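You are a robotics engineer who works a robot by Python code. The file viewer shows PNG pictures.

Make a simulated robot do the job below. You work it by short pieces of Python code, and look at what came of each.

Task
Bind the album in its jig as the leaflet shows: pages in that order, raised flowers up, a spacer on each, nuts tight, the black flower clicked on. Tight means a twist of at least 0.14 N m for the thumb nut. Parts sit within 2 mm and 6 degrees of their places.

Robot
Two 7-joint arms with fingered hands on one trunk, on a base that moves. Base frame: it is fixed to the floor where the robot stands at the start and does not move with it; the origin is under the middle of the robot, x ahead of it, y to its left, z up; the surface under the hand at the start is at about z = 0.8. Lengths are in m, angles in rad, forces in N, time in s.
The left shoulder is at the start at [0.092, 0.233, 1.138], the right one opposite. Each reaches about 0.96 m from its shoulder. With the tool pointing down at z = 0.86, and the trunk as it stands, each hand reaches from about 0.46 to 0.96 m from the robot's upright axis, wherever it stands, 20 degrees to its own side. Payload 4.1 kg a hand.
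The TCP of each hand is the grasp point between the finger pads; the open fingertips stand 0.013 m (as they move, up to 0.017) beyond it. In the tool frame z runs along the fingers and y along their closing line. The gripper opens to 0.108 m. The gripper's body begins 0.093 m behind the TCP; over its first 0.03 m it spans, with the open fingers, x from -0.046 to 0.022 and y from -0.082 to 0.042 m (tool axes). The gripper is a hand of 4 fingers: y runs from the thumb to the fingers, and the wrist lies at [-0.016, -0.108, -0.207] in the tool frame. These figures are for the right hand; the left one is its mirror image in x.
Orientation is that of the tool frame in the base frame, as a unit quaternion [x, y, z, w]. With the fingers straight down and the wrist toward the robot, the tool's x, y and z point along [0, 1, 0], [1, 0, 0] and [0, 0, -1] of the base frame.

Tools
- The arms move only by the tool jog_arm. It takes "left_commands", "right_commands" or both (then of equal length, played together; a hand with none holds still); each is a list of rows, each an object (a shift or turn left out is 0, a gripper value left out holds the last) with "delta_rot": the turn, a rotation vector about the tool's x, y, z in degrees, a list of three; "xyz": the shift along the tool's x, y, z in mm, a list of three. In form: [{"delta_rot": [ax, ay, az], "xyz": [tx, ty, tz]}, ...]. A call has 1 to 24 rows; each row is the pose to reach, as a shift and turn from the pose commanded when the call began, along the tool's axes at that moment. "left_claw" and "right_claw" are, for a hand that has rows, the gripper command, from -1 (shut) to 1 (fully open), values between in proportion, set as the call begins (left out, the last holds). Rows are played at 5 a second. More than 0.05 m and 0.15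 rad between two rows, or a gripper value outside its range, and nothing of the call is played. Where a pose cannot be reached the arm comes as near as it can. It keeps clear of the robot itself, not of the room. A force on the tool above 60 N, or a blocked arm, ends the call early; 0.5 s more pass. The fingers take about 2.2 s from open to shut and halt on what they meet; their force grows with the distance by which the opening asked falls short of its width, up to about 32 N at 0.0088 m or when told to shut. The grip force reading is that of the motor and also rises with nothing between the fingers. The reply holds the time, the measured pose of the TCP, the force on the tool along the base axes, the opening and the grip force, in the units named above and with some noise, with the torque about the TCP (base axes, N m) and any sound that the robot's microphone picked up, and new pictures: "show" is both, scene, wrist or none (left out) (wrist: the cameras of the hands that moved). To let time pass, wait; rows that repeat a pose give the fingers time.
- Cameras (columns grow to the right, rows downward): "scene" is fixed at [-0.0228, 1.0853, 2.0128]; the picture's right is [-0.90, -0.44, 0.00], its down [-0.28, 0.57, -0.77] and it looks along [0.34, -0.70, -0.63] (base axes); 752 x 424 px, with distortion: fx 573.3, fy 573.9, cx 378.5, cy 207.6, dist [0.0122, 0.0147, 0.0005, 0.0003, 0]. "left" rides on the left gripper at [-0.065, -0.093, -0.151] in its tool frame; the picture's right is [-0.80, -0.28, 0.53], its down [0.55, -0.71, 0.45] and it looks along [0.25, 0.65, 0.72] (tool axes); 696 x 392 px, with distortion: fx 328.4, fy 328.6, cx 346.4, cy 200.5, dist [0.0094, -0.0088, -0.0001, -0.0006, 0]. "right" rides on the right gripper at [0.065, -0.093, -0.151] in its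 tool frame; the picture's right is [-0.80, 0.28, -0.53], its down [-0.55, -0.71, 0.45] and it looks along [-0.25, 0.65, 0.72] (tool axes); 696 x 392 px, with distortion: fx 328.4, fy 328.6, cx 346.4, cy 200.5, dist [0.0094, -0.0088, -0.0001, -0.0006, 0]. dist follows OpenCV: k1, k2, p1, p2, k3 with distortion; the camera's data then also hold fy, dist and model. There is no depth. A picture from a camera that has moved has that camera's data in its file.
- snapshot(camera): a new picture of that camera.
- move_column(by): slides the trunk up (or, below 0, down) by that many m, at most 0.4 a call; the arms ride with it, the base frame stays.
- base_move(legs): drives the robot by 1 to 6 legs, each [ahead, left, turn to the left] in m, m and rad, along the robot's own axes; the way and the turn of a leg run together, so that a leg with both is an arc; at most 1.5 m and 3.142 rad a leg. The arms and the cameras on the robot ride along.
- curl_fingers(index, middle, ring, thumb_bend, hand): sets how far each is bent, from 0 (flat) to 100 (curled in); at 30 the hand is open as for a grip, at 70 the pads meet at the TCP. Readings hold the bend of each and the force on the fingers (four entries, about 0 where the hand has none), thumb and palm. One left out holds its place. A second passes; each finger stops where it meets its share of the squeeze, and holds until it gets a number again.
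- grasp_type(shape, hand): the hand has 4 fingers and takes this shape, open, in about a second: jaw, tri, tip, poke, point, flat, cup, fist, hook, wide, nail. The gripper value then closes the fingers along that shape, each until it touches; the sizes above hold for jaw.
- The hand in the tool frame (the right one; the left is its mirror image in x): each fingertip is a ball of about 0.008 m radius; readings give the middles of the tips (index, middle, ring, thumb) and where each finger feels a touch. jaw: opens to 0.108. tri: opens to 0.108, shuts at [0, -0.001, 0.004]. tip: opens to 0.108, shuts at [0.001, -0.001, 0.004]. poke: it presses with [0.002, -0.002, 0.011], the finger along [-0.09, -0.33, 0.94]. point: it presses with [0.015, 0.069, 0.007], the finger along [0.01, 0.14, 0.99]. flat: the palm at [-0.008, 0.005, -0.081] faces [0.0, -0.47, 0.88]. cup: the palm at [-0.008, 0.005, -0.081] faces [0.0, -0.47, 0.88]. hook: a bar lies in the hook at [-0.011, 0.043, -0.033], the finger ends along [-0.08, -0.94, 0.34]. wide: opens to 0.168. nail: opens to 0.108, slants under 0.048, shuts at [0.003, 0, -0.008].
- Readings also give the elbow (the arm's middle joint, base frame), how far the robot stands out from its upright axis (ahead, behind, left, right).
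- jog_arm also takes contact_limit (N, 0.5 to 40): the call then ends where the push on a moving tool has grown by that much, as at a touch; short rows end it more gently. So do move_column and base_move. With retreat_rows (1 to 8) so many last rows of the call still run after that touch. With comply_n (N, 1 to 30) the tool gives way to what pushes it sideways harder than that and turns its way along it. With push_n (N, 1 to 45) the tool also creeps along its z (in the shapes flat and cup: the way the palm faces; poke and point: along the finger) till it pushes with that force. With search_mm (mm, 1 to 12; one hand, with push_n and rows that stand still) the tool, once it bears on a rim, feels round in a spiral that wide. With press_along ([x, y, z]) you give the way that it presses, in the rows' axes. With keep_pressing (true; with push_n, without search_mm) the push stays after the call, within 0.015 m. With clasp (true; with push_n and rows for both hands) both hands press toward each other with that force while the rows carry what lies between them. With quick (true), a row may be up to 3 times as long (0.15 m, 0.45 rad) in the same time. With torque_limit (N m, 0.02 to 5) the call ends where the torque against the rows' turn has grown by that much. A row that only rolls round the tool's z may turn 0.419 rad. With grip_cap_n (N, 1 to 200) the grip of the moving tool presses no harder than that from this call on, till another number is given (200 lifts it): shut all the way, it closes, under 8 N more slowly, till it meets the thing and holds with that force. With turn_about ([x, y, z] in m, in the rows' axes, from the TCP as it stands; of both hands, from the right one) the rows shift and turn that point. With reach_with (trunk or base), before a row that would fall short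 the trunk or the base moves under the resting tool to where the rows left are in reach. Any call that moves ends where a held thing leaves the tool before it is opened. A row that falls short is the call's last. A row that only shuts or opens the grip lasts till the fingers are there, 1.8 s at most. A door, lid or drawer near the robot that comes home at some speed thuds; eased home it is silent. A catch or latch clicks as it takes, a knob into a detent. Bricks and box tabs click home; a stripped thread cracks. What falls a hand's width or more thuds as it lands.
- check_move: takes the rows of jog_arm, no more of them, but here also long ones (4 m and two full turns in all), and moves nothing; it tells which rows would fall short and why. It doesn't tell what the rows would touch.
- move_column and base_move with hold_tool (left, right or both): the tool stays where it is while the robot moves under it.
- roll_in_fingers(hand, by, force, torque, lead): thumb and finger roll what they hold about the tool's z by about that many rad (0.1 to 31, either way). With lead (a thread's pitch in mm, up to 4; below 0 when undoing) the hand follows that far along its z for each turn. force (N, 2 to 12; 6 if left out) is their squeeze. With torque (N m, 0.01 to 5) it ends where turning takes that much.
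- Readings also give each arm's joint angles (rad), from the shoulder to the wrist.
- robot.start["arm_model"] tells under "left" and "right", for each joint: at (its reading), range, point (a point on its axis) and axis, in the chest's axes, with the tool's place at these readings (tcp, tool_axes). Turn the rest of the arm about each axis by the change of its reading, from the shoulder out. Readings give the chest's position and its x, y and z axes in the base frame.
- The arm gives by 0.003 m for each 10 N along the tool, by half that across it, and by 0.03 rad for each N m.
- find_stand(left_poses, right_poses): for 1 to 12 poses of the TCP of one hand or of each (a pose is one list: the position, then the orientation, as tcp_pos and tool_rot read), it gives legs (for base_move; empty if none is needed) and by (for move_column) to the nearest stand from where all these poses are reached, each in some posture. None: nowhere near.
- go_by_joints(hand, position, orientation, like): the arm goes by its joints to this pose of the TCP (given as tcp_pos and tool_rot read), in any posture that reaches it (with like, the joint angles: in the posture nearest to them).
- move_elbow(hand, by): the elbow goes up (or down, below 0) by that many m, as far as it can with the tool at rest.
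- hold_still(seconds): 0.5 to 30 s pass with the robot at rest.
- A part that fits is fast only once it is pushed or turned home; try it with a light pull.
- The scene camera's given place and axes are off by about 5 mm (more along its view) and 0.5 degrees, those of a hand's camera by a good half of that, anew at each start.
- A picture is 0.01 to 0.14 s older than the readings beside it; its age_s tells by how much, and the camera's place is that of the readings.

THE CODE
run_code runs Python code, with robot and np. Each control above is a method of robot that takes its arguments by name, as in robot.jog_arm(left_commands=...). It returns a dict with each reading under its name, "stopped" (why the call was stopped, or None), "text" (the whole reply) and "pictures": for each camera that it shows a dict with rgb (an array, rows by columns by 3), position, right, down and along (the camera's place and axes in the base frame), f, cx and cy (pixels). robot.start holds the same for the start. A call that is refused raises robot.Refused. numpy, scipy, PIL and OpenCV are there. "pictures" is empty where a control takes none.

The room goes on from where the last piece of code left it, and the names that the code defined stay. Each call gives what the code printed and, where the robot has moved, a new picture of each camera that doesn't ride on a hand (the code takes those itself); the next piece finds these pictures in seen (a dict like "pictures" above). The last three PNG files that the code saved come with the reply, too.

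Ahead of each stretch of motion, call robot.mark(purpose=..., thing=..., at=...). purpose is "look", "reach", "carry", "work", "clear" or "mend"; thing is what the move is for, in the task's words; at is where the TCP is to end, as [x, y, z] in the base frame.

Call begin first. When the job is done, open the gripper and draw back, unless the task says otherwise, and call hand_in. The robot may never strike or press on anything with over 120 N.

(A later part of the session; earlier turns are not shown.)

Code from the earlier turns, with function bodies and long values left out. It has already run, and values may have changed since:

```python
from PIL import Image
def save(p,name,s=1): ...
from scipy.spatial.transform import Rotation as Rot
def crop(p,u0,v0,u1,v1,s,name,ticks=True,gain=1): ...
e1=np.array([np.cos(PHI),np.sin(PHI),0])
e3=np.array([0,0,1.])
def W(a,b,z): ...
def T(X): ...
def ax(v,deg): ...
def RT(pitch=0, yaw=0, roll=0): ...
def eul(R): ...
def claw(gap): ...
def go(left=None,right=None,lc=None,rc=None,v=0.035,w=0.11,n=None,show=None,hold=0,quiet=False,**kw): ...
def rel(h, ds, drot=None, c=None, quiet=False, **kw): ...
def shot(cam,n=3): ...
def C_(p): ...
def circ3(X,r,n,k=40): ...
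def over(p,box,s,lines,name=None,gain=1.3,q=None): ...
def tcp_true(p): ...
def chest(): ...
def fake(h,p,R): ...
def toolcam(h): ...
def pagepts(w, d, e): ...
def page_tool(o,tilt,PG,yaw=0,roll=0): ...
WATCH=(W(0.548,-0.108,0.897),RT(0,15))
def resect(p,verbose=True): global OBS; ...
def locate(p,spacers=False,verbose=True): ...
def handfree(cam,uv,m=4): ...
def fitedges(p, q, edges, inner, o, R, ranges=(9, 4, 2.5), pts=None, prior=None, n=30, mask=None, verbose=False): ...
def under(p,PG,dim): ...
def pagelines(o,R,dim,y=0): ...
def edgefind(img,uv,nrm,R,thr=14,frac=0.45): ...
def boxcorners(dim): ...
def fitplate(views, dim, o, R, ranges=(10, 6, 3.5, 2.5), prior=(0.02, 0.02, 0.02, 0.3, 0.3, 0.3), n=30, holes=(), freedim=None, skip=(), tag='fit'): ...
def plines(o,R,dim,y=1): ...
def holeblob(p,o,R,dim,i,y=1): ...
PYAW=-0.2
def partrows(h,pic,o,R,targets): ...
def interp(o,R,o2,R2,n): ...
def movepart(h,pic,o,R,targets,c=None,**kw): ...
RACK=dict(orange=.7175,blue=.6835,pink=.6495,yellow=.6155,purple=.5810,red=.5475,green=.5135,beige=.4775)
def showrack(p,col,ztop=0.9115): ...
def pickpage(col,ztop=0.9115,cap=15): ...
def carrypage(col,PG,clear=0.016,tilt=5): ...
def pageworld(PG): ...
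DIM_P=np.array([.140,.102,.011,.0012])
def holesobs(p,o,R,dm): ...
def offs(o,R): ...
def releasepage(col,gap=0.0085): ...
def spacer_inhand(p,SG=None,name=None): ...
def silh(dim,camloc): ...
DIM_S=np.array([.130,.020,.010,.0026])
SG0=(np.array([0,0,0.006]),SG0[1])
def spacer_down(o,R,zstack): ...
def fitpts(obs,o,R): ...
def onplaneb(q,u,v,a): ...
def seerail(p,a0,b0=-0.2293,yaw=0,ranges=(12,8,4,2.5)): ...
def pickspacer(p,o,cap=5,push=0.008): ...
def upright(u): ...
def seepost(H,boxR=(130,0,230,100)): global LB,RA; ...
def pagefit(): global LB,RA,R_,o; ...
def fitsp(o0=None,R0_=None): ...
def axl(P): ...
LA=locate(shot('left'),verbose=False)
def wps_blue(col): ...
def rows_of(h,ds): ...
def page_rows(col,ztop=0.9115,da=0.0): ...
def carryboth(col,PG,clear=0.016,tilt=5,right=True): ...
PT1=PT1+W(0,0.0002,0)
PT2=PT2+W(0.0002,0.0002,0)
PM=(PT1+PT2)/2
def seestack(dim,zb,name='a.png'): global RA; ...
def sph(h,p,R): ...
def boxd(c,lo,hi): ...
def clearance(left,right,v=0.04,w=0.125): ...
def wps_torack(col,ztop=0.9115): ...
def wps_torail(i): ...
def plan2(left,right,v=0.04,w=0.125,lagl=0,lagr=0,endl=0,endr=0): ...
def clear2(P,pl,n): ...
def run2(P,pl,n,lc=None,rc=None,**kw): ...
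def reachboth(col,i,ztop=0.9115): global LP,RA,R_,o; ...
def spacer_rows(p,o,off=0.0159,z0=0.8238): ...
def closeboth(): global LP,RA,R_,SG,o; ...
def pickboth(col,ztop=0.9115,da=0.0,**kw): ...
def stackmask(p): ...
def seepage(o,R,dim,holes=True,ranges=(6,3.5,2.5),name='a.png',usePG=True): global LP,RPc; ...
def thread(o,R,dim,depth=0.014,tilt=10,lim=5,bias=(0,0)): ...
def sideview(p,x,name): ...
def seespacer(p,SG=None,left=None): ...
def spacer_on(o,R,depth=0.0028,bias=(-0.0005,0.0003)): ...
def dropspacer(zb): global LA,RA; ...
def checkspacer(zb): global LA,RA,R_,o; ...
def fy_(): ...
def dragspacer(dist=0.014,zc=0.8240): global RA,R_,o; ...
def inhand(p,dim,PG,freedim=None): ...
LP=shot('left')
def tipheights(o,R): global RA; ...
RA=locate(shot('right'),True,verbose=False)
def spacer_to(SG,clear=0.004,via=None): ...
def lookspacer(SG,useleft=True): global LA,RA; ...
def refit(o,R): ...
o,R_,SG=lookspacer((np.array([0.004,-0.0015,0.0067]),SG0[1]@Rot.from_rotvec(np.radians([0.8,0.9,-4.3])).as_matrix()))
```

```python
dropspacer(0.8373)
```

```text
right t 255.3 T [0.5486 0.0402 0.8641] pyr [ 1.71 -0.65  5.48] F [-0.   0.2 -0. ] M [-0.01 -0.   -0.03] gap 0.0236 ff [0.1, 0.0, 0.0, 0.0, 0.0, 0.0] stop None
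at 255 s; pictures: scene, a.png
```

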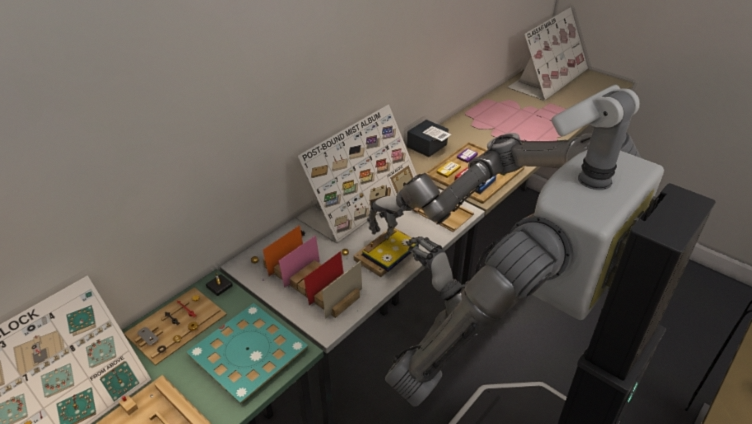

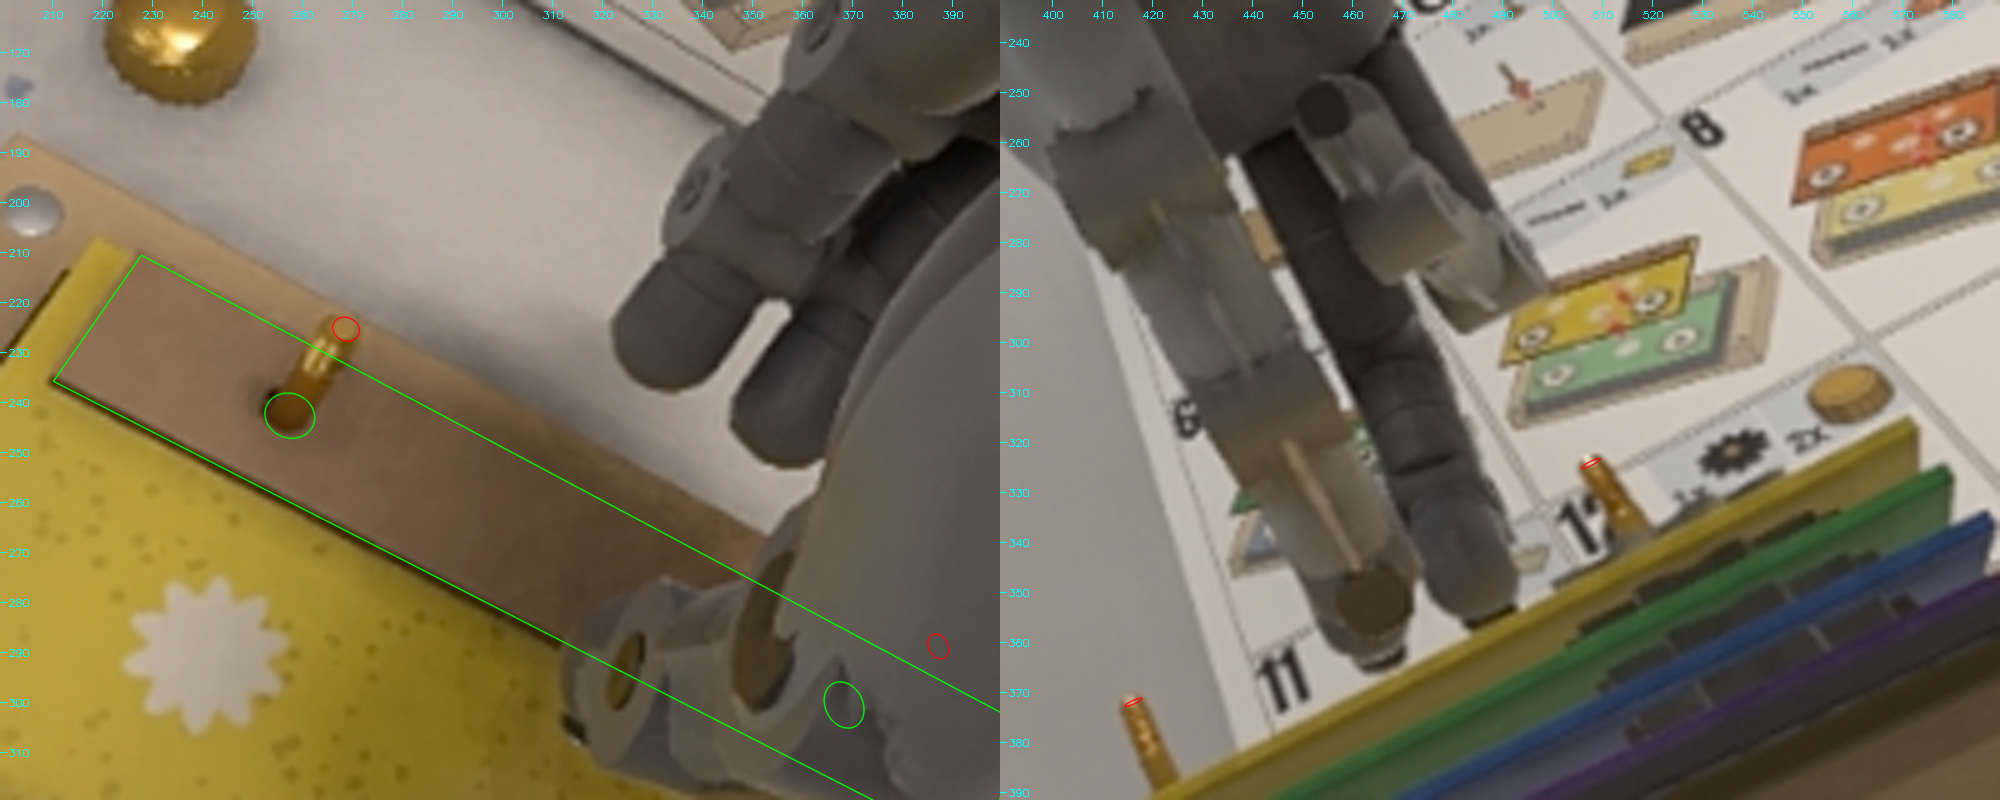

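```python
def reachpage(col,ztop=0.9115):
    global LP,RA
    pp=plan2(wps_torack(col,ztop),[(W(0.547,0.025,0.889),RT(0.5,2)),WATCH],lagl=2,endr=8); c=clear2(*pp); assert c[:,0].min()>0.02
    robot.mark(purpose='reach',thing=col+' page',at=list(W(RACK[col],0.283,ztop-0.005)))
    r=run2(*pp,lc=claw(0.008),rc=claw(0.025))
    LP=shot('left'); showrack(LP,col,ztop)
    RA=locate(shot('right'),True); save(RA,'b.png',2)
reachpage('orange'); save(LP,'c.png',2)
```

```text
[[ 53  60  45  31  43  74  93  93 100 113 134 161 191 222 251 268 275]
 [139 139 128 112  94  78  68  65  61  55  52  52  53  53  52  23   7]
 [  0  13  17  21  33  48  66  85  93  93  93  93  93  93  93  93  93]]
left t 259.2 T [0.7177 0.279  0.937 ] pyr [-1.28 -0.38 -0.09] F [0.6 0.3 0. ] M [ 0.03 -0.    0.01] gap 0.0088 ff [0.0, 0.0, 0.0, 0.0, 0.1, 0.0] stop None
right t 259.2 T [ 0.5479 -0.1087  0.8996] pyr [-0.2  15.27  0.03] F [-0.6  0.   1.5] M [ 0.03 -0.01 -0.02] gap 0.0236 ff [0.0, 0.0, 0.1, 0.1, 0.0, 0.1] stop None
resect right 27 rms 0.14 [ 0.  -0.8  0.6] [-0.    0.1  -0.07]
at 259 s; pictures: scene, a.png, b.png, c.png
```

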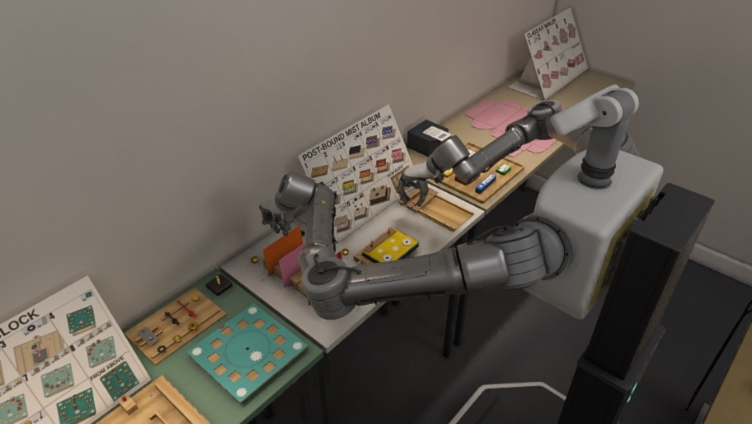

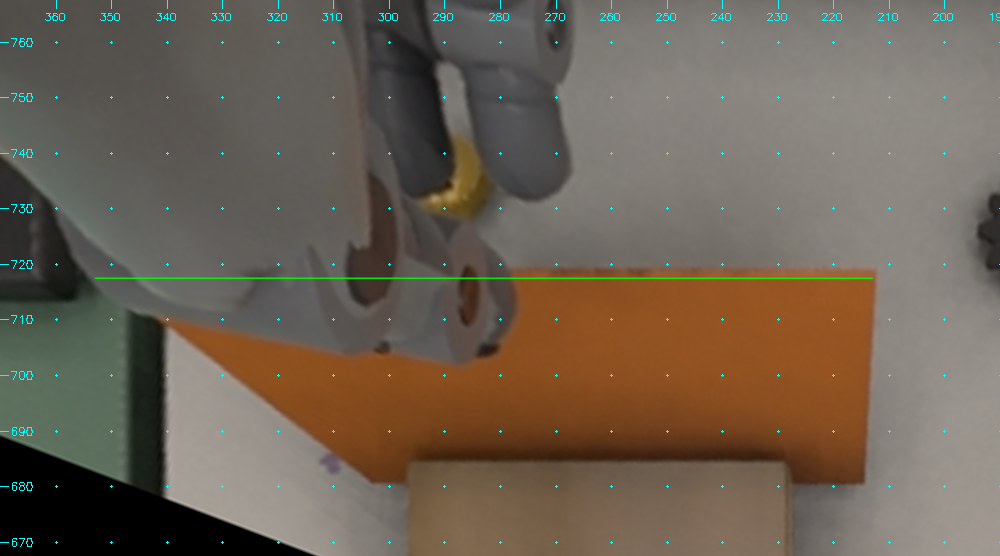

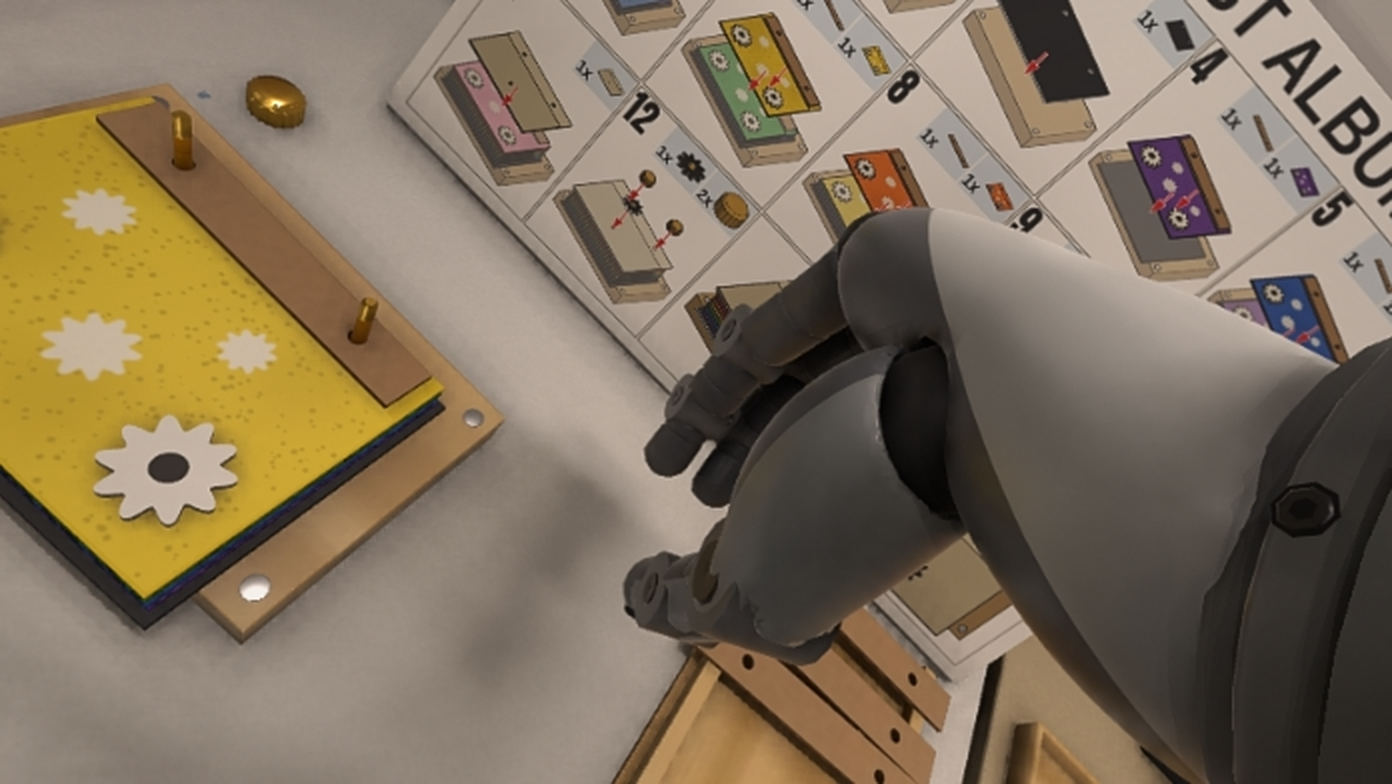

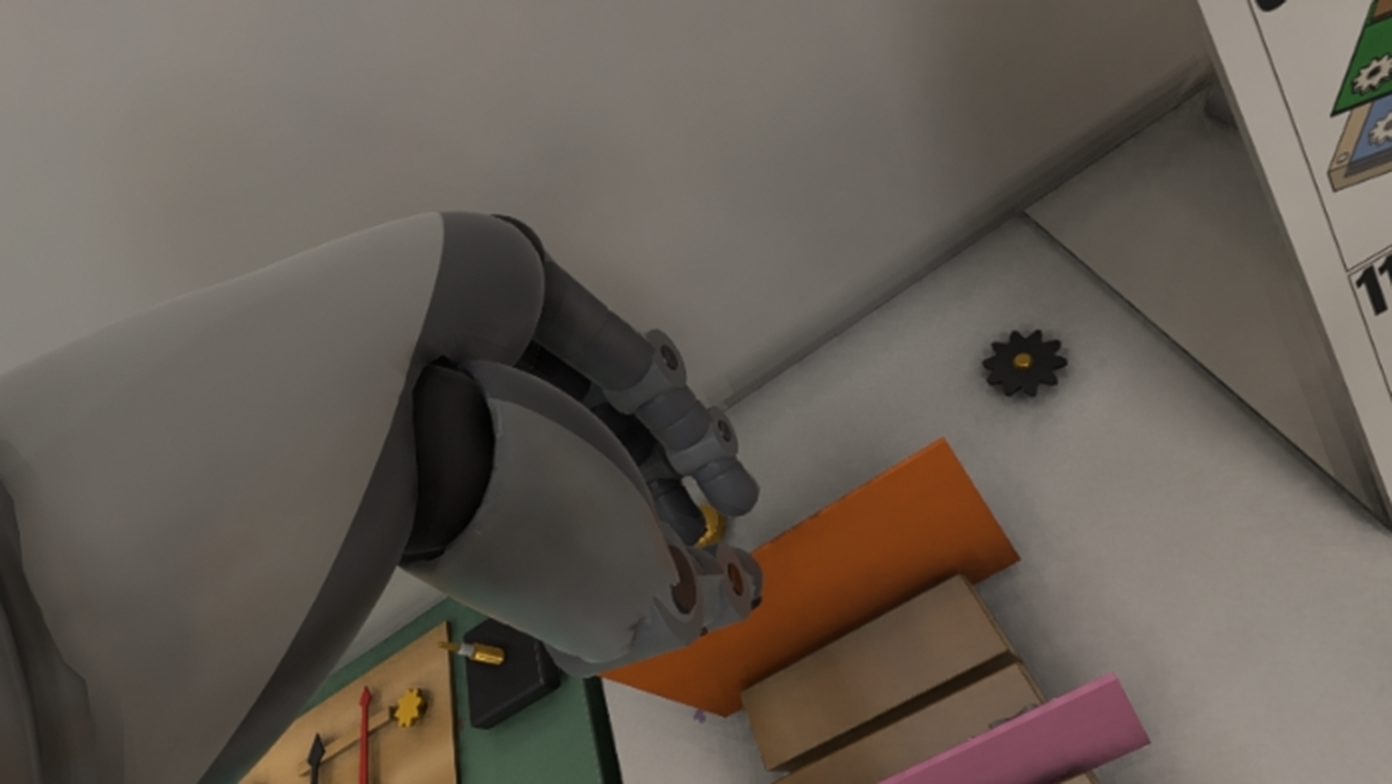

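```python
import inspect
robot.mark(purpose='reach',thing='orange page',at=list(W(0.718,0.2828,0.906)))
r=rel('left',page_rows('orange',0.9115,da=0.0005),contact_limit=4)
if not r['stopped']:
    r=rel('left',[(0,0,0)]*4,c=-1)
LP=shot('left'); save(LP,'a.png',2)
```

```text
left t 260.9 T [0.7193 0.2843 0.9038] pyr [-1.07 -0.3  -0.01] F [ 0.6 -0.9  0.2] M [-0.02 -0.01  0.03] gap 0.0088 ff [0.0, 0.0, 0.0, 0.0, 0.0, 0.0] stop None
left t 262.4 T [0.7192 0.2841 0.9041] pyr [-1.03 -0.31 -0.05] F [0.2 0.1 0.2] M [ 0.01 -0.04 -0.01] gap 0.0 ff [7.5, 5.1, 0.0, 0.1, 12.5, 0.0] stop None
  extra {'left_touch': [[-0.0102, 0.0021, 0.0038], [0.0104, 0.0013, 0.0027], None, [-0.0003, -0.0008, 0.0034]]}
at 262 s; pictures: scene, a.png
```

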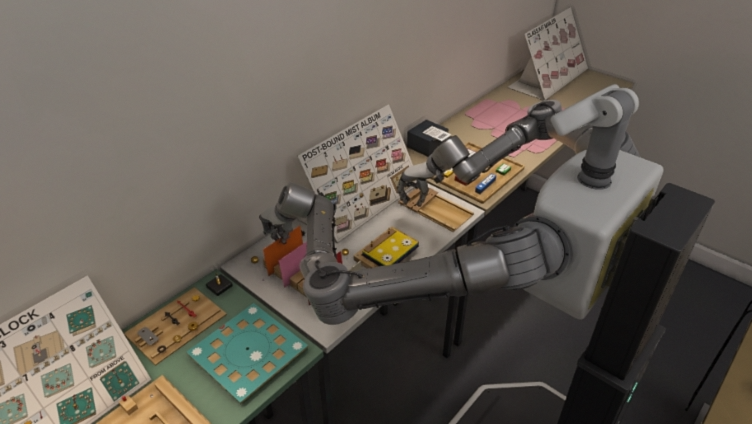

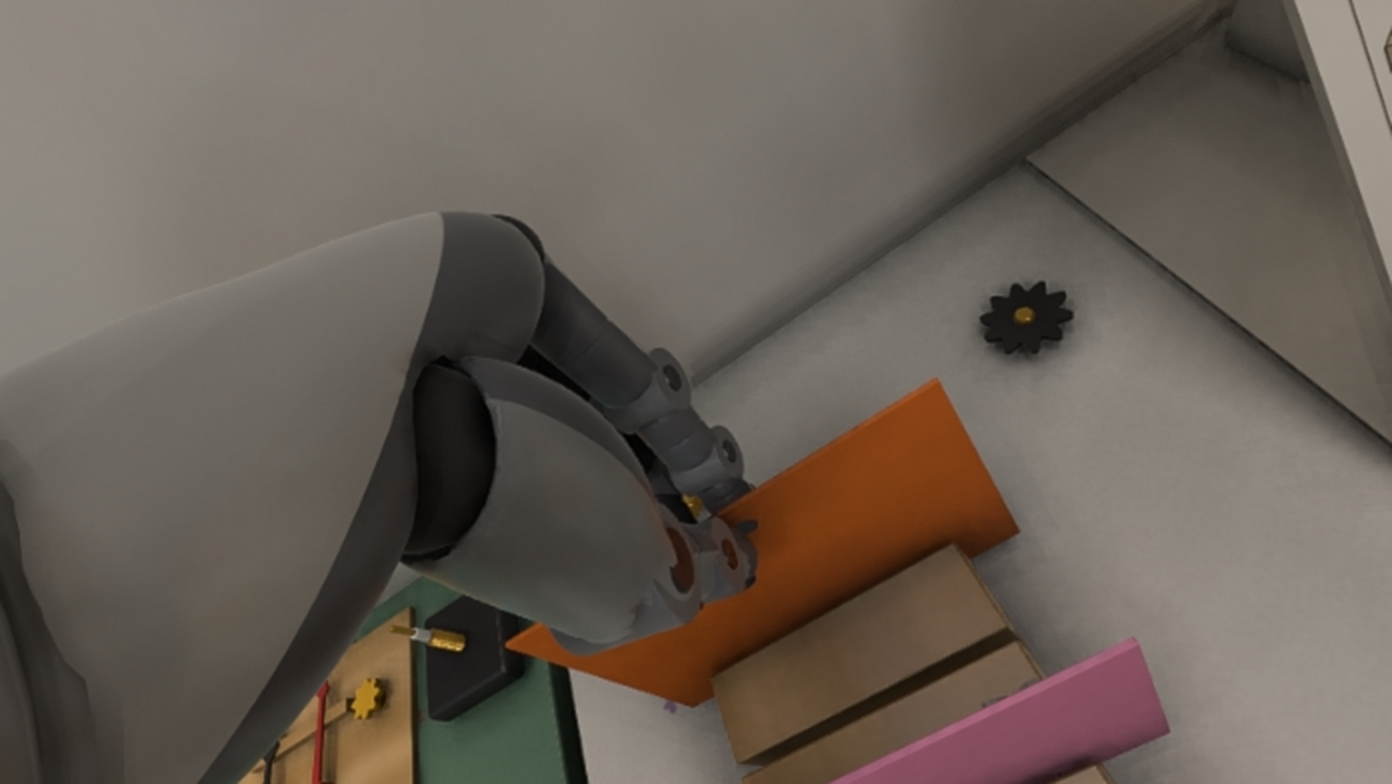

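```python
crop(LP,300,320,380,380,10,'b.png')
PG0=(np.array([0,-0.012,0.085]),Rot.from_rotvec(np.radians([7,-0.4,-1.4])).as_matrix())
r=carryboth('orange',PG0,clear=0.016,right=None)
PG,_=inhand(shot('left'),DIM_P,PG0)
o,R_=seepage(None,None,DIM_P)
```

```text
left t 266.7 T [0.4626 0.0449 0.8881] pyr [9.194e+01 9.000e-02 1.340e+00] F [-0.1  0.2  0.3] M [-0.    0.01  0.02] gap 0.0 ff [7.4, 5.4, 0.0, 0.0, 13.0, 0.1] stop None
  extra {'left_touch': [[-0.0084, 0.0015, 0.0031], [0.0084, 0.0006, 0.0029], None, [-0.0004, -0.0014, 0.0029]]}
inhand [ -2.8 -12.5  88.6] [ 7.   -0.54  0.22] [(59, 56, 0.07)] [0.14   0.102  0.011  0.0012]
  by hand  [85.   -0.53  1.55] R [ 1.6 -3.3 16.3] L [ 2.2 -2.8 18.4]
  left cam [85.04 -0.54  1.6 ] R [ 1.5 -3.3 16.2] L [ 2.  -2.8 18.4] [(59, 57, 0.06)] 
  right cam [84.94 -0.48  1.81] R [ 1.3 -2.7 15.4] L [ 1.7 -2.2 17.9] [(66, 61, 0.09)] 2
  both     [84.75 -0.46  1.85] R [ 1.1 -3.  15.6] L [ 1.6 -2.6 18.2] [(66, 56, 0.15), (58, 55, 0.18)]
at 267 s; pictures: scene, b.png, a.png
```

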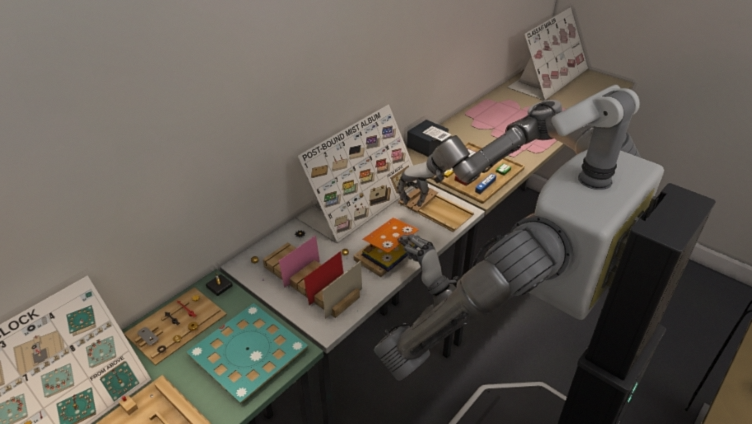

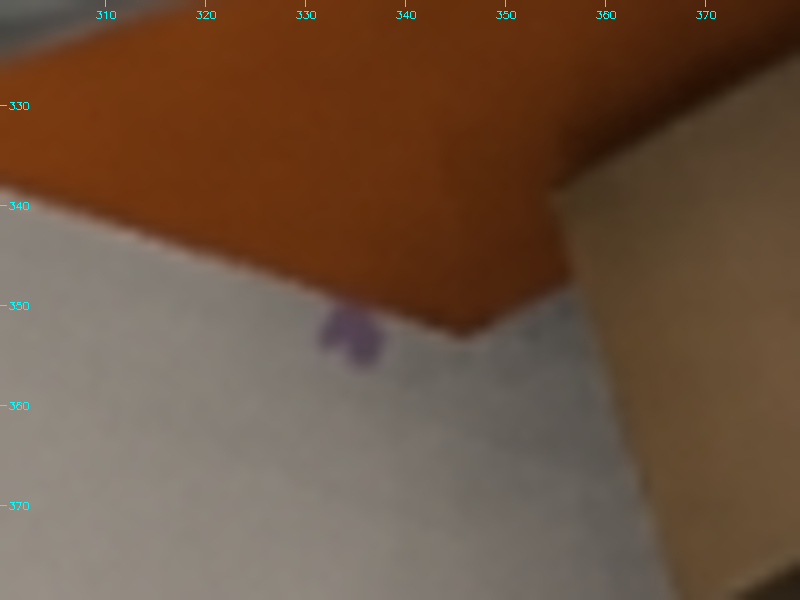

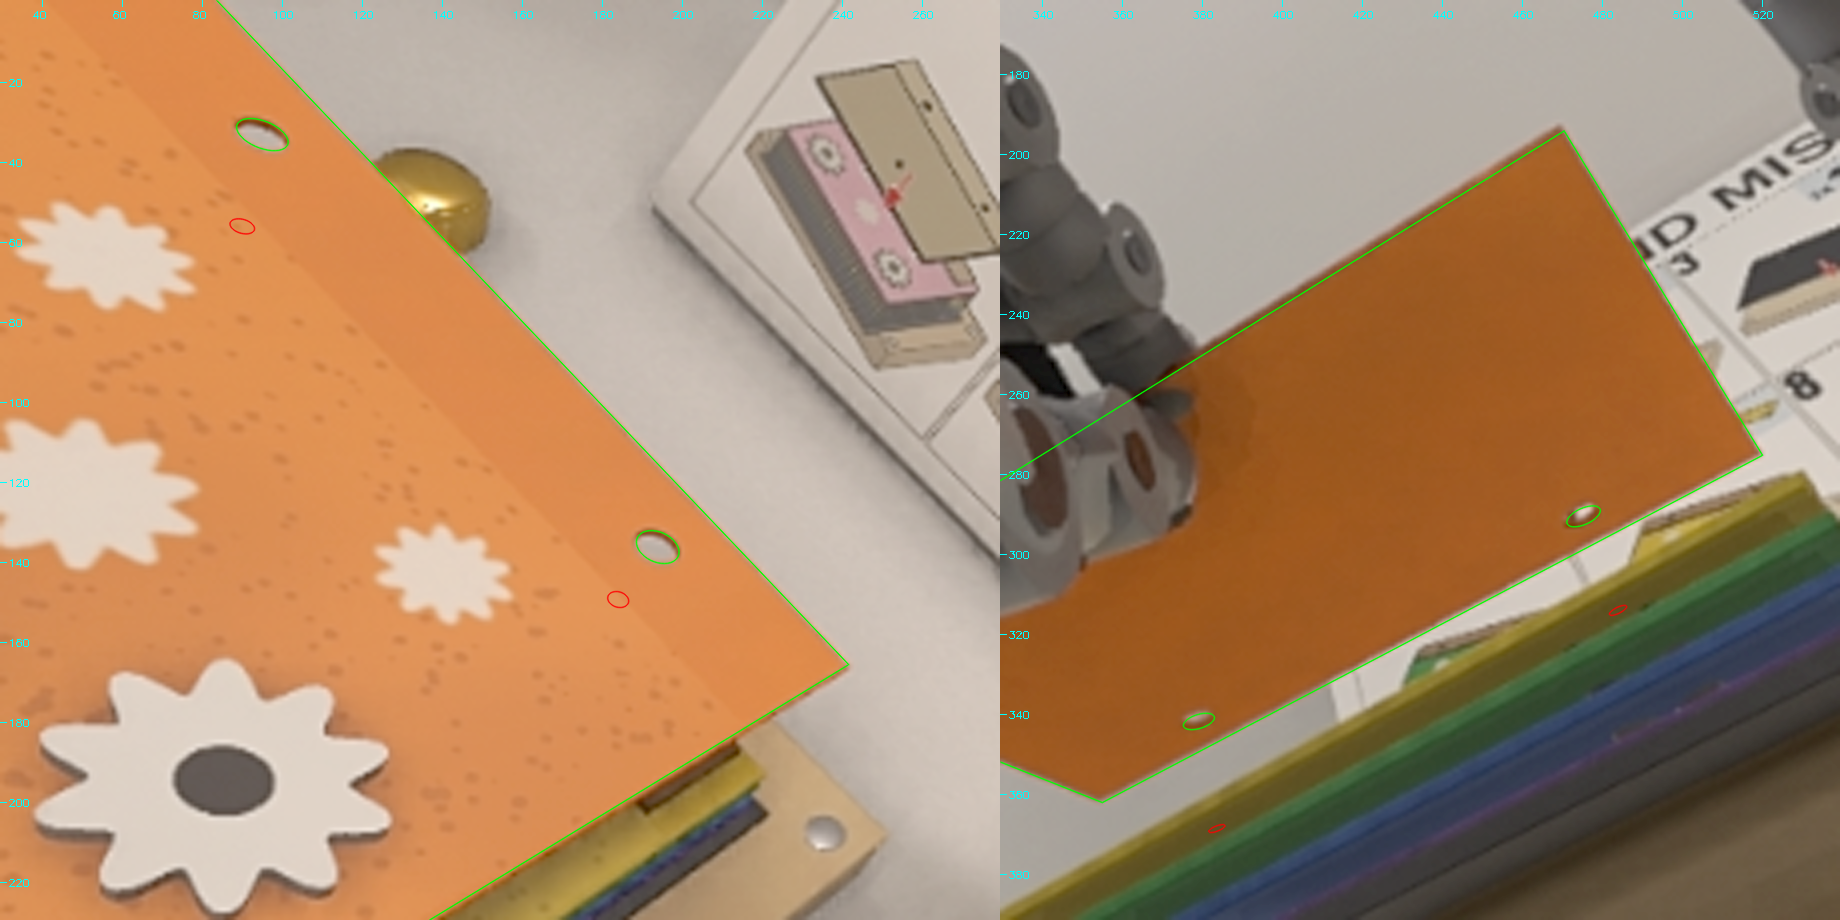

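```python
r=movepart('left',LP,o,R_,interp(o,R_,PM+W(-0.0016,0,0.003),RT(82,PYAW),2))
o,R_=seepage(None,None,DIM_P)
```

```text
left t 267.6 T [0.4605 0.0473 0.8763] pyr [89.05  0.44 -0.48] F [ 0.6 -0.   0.1] M [-0.03  0.    0.02] gap 0.0 ff [6.9, 5.4, 0.1, 0.0, 12.5, 0.0] stop None
  extra {'left_touch': [[-0.0102, 0.0004, 0.0032], [0.0105, 0.001, 0.0037], None, [-0.0003, -0.0006, 0.0031]]}
  by hand  [82.18 -0.2  -0.25] R [-1.3 -1.1  2.3] L [-1.2 -0.6  2. ]
  left cam [ 8.215e+01 -2.000e-01 -5.000e-02] R [-1.5 -1.2  2.1] L [-1.4 -0.7  2. ] [(43, 41, 0.09)] 
  right cam [81.87 -0.16  0.41] R [-2.  -0.6  1.4] L [-1.9 -0.1  2. ] [(77, 76, 0.07)] 2
  both     [81.92 -0.14  0.39] R [-2.  -0.6  1.5] L [-2.  -0.1  2. ] [(77, 76, 0.09), (42, 26, 0.34)]
at 268 s; pictures: scene, a.png
```

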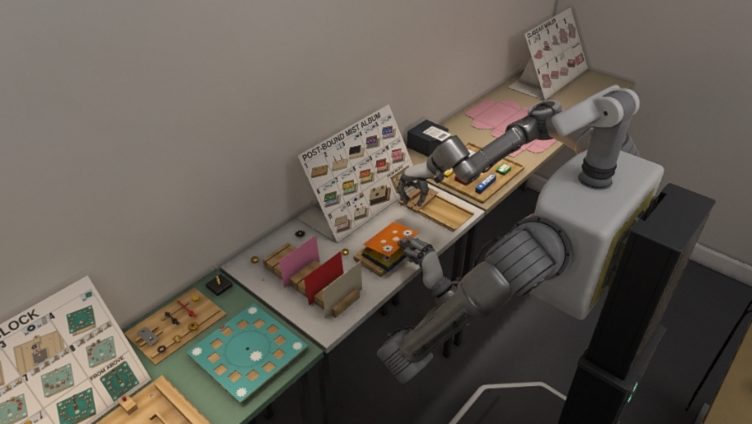

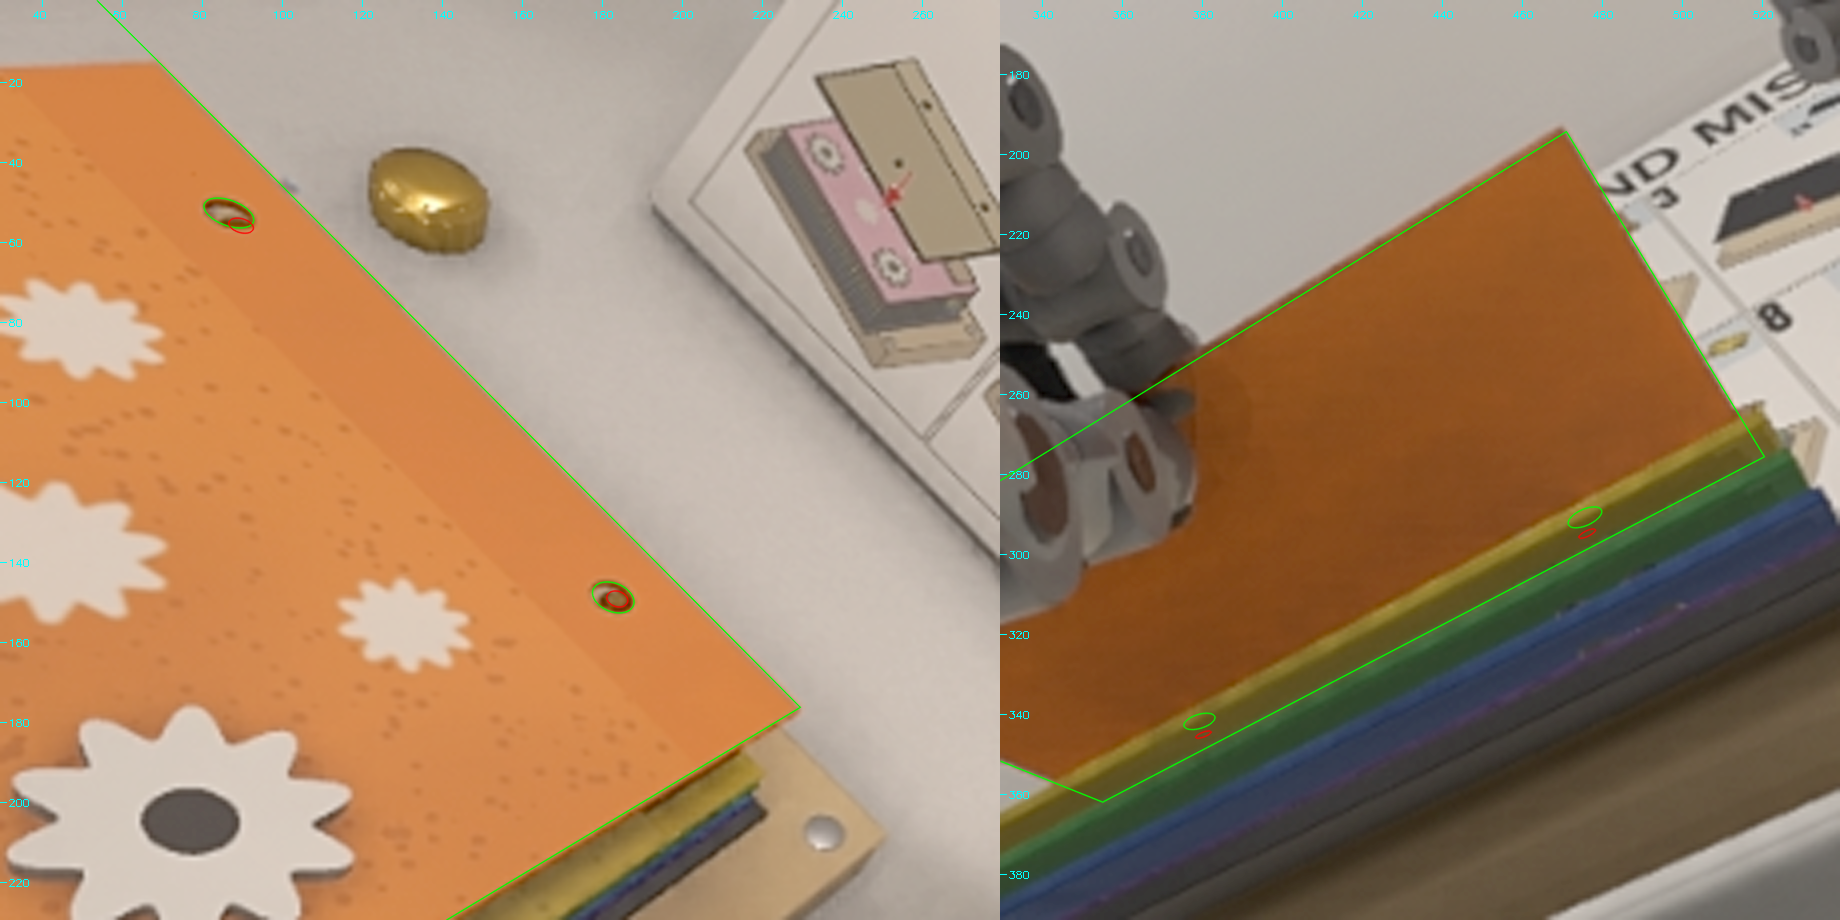

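```python
o,R_=thread(o,R_,DIM_P,0.013,13,bias=(-0.0003,-0.0005))
```

```text
left t 269.3 T [0.462  0.0474 0.871 ] pyr [84.28  0.5  -0.76] F [ 0.5  0.2 -0.4] M [-0.01  0.02  0.01] gap 0.0 ff [6.8, 4.9, 0.0, 0.0, 12.1, 0.0] stop None
  extra {'left_touch': [[-0.0103, -0.0001, 0.0032], [0.0108, 0.0013, 0.0032], None, [-0.0019, -0.0009, 0.0029]]}
  by hand  [77.32 -0.17 -0.68] R [  0.2  -1.2 -11. ] L [  0.2  -0.7 -12. ]
  left cam [77.21 -0.31  0.27] R [ -0.3  -1.2 -12.2] L [ -0.1  -0.7 -11.8] [(33, 30, 0.04)] 
  right cam [77.01 -0.28  0.63] R [  0.   -0.7 -12.6] L [  0.2  -0.2 -11.7] [(80, 67, 0.1)] 0
  both     [76.97 -0.22  0.55] R [ -0.1  -0.8 -12.3] L [  0.1  -0.3 -11.6] [(75, 67, 0.1), (31, 28, 0.39)]
at 269 s; pictures: scene, a.png
```

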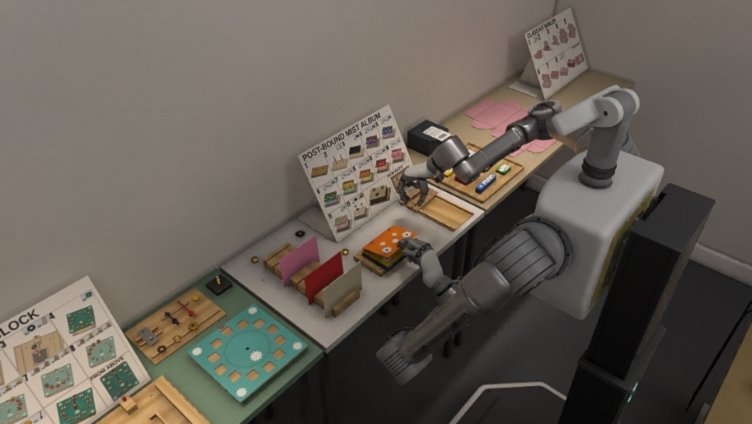

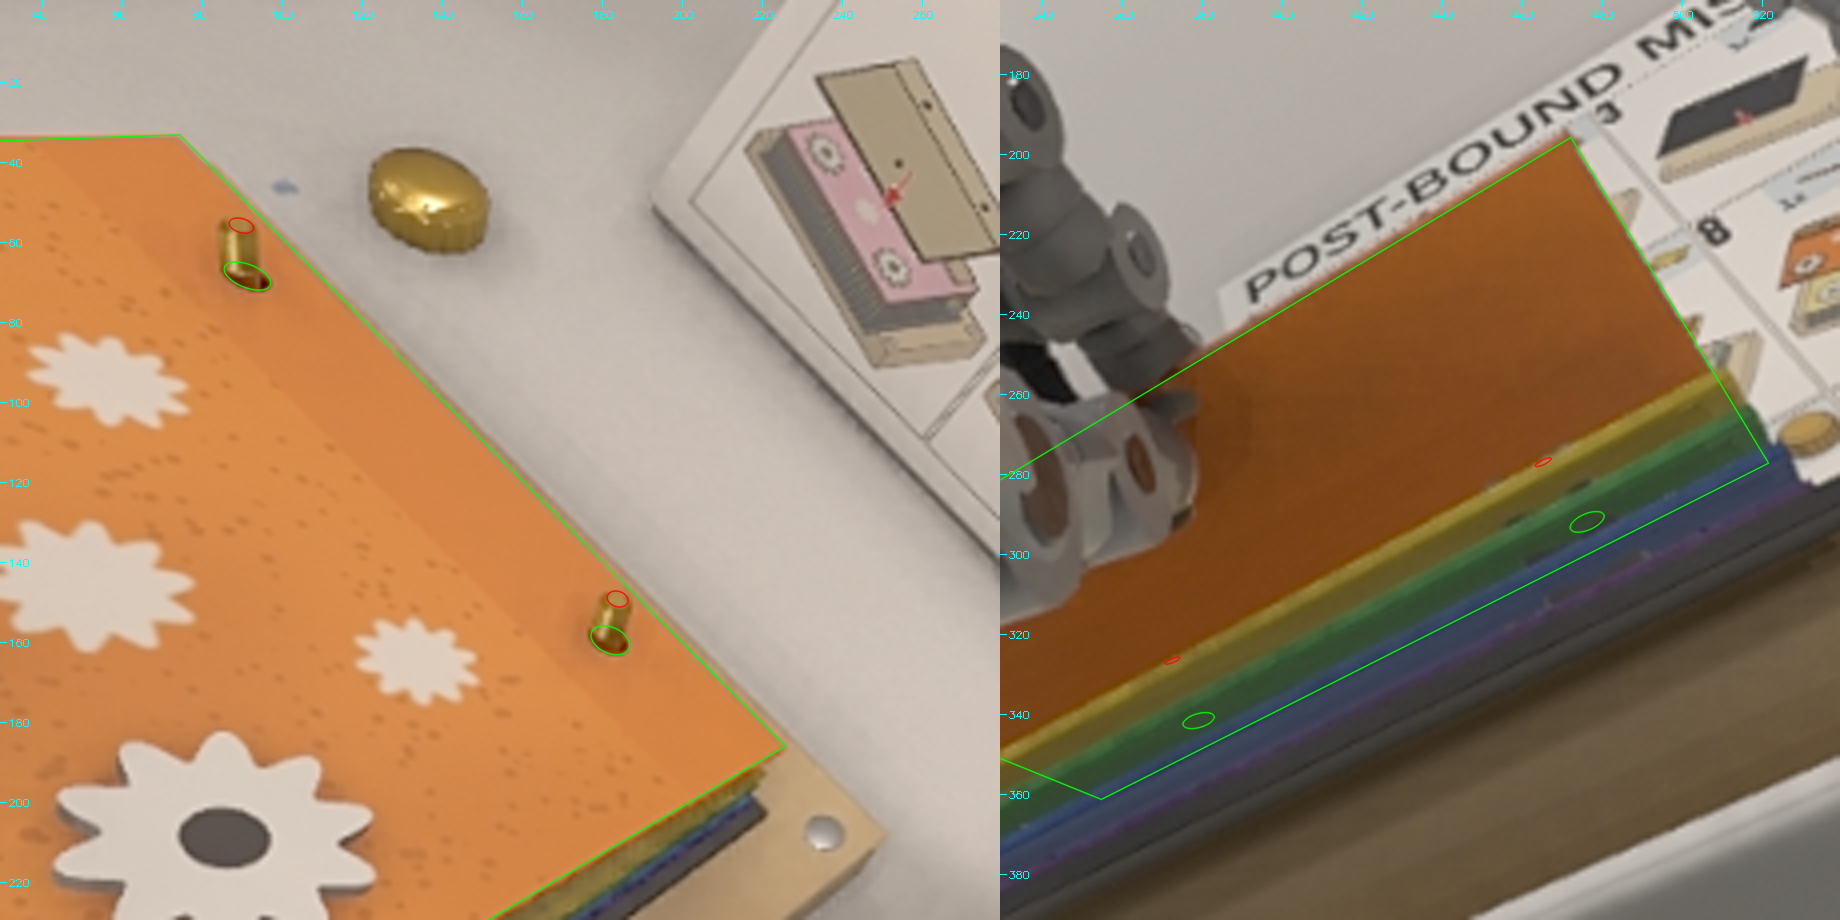

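```python
r=releasepage('orange')
o,R_=seestack(DIM_P,0.8403)
```

```text
left t 272.2 T [0.4181 0.0546 0.9007] pyr [84.04  0.41 -0.66] F [-1.1 -0.9  0. ] M [-0.03 -0.01  0.02] gap 0.007 ff [0.0, 0.0, 0.0, 0.0, 0.0, 0.0] stop None
lies [0.5481 0.0453 0.8407] [89.48 -0.09  0.31] [(80, 75, 0.09)]
at 272 s; pictures: scene, a.png
```

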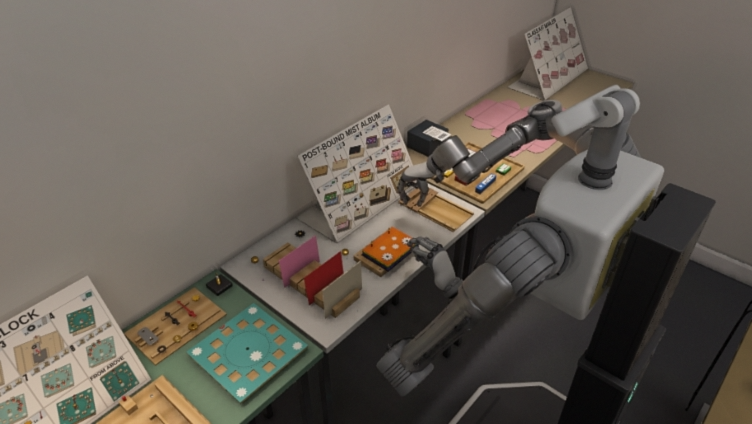

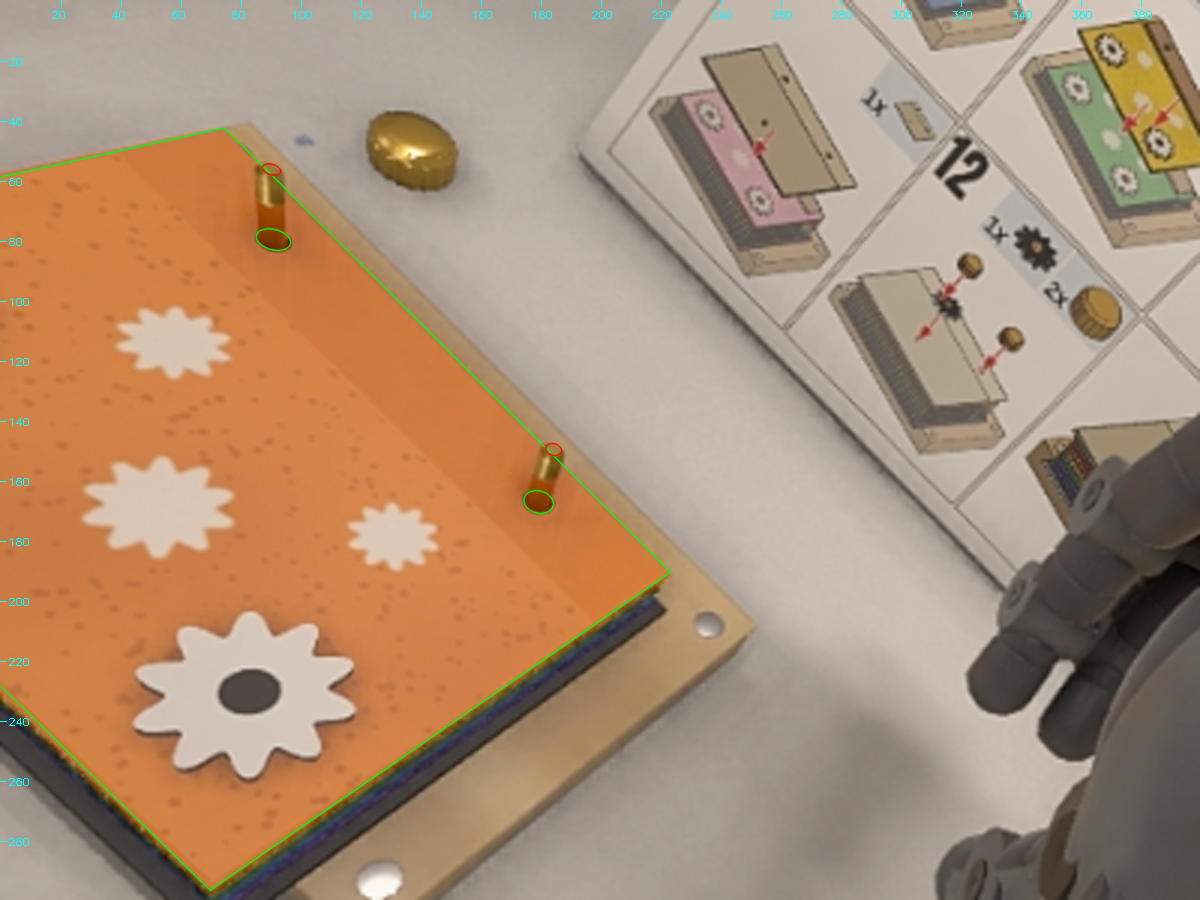

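```python
ZTOP=0.8455
robot.mark(purpose='reach',thing='spacer',at=list(W(0.568,-0.2285,0.828)))
r=go(right=[(W(0.562,-0.195,0.866),RT(0.5,4)),(W(0.568,-0.2285,0.838),RT(0.5,1.5))],v=0.04)
RA=locate(shot('right'),True)
o,R_,st=seerail(RA,0.582,yaw=3.5); print(T(o).round(4),eul(R_),st,T(tcp_true(RA)[0]).round(4))
o5,R5,st=seerail(RA,0.6055); print(T(o5).round(4),eul(R5),st)
over(RA,(130,60,480,362),3,plines(o,R_,DIM_S)+plines(o5,R5,DIM_S),'b.png')
```

```text
right t 274.3 T [ 0.5689 -0.2271  0.8387] pyr [ 0.77  1.45 -0.15] F [-0.8 -0.2 -0.3] M [ 0.   -0.01  0.04] gap 0.0236 ff [0.1, 0.1, 0.0, 0.1, 0.0, 0.1] stop None
resect right 8 rms 0.16 [2.9 0.2 0.6] [-0.01  0.   -0.08]
[ 0.5825 -0.2276  0.8131] [89.97  5.22  2.08] [(107, 102, 0.11)] [ 0.5718 -0.2268  0.8393]
[ 0.6055 -0.229   0.8132] [ 9.0e+01  7.7e-01 -5.0e-02] [(97, 95, 0.11)]
at 274 s; pictures: scene, b.png
```

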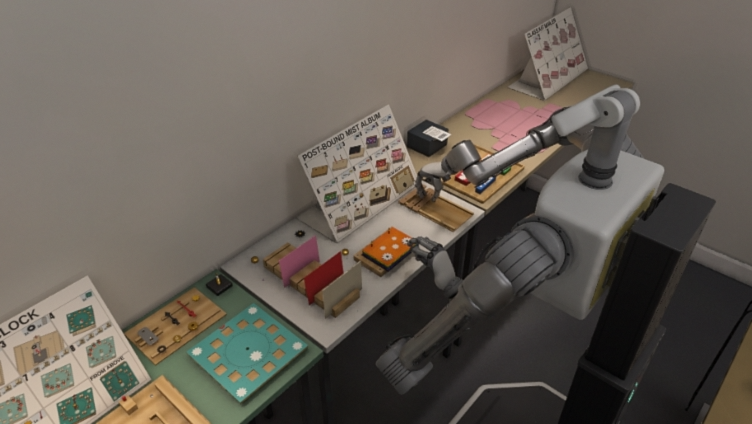

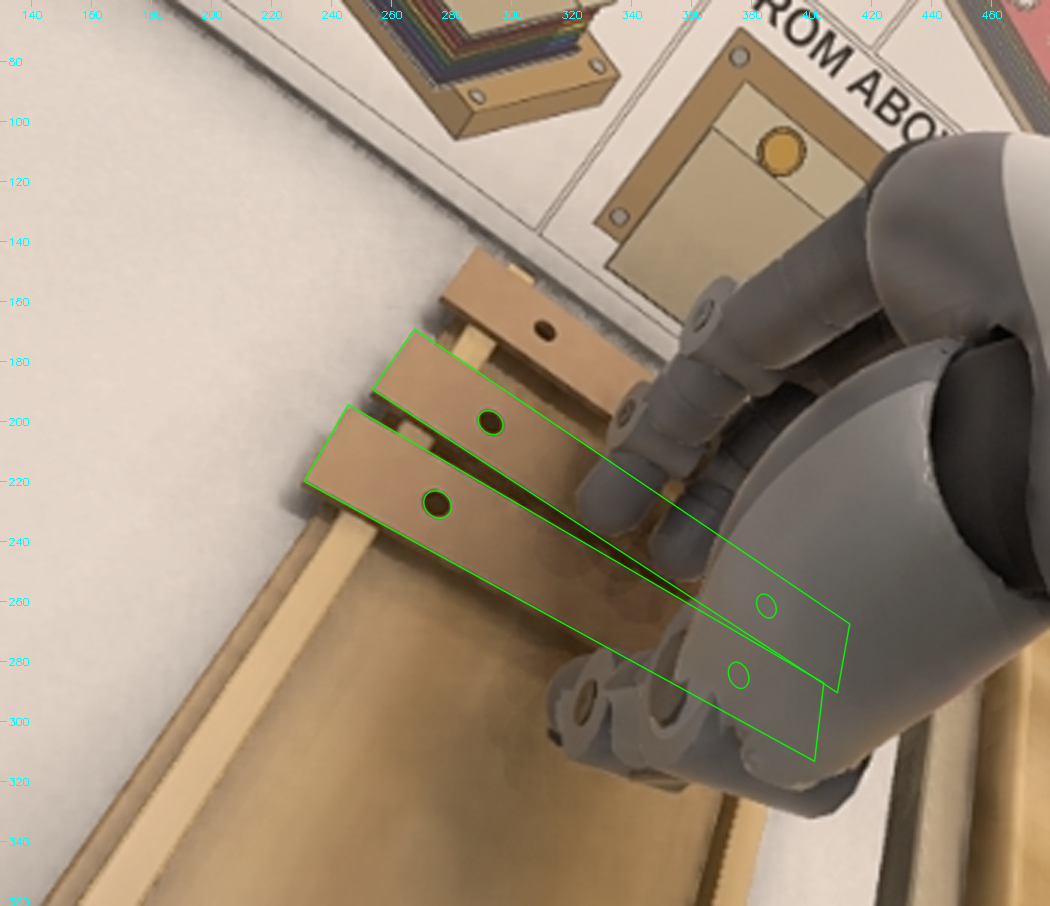

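```python
tp=T(tcp_true(RA)[0]); c=np.array([0.5825,-0.2285]); d=np.array([c[0]+0.003-0.0168,c[1],0.8277])-tp; dist=0.026
robot.mark(purpose='work',thing='spacer',at=list(W(*(tp+d+[-dist,0,0]))))
r=rel('right',[d*[1,1,0.6],d,d+[-0.15*dist,0,0],d+[-0.5*dist,0,0],d+[-0.85*dist,0,0],d+[-dist,0,0]])
RA=locate(shot('right'),True); o,R_,st=seerail(RA,c[0]-dist*0.85,c[1],yaw=2,ranges=(16,12,8,4,2.5)); print(T(o).round(4),eul(R_),st,T(tcp_true(RA)[0]).round(4))
over(RA,(130,60,480,362),3,plines(o,R_,DIM_S),'b.png')
```

```text
right t 275.8 T [ 0.5418 -0.2293  0.8254] pyr [ 1.02  1.32 -0.07] F [ 0.  -0.1  5.6] M [ 0.01 -0.11 -0.04] gap 0.0246 ff [3.5, 2.1, 0.0, 0.0, 0.0, 0.0] stop None
  extra {'right_touch': [[0.0115, 0.0193, 0.0133], [-0.0141, 0.0178, 0.0127], None, None]}
resect right 9 rms 0.2 [1.1 0.5 2.7] [-0.02 -0.01 -0.01]
[ 0.5679 -0.228   0.8132] [ 8.999e+01  3.300e+00 -6.000e-02] [(93, 90, 0.1)] [ 0.543  -0.2288  0.8281]
at 276 s; pictures: scene, b.png
```

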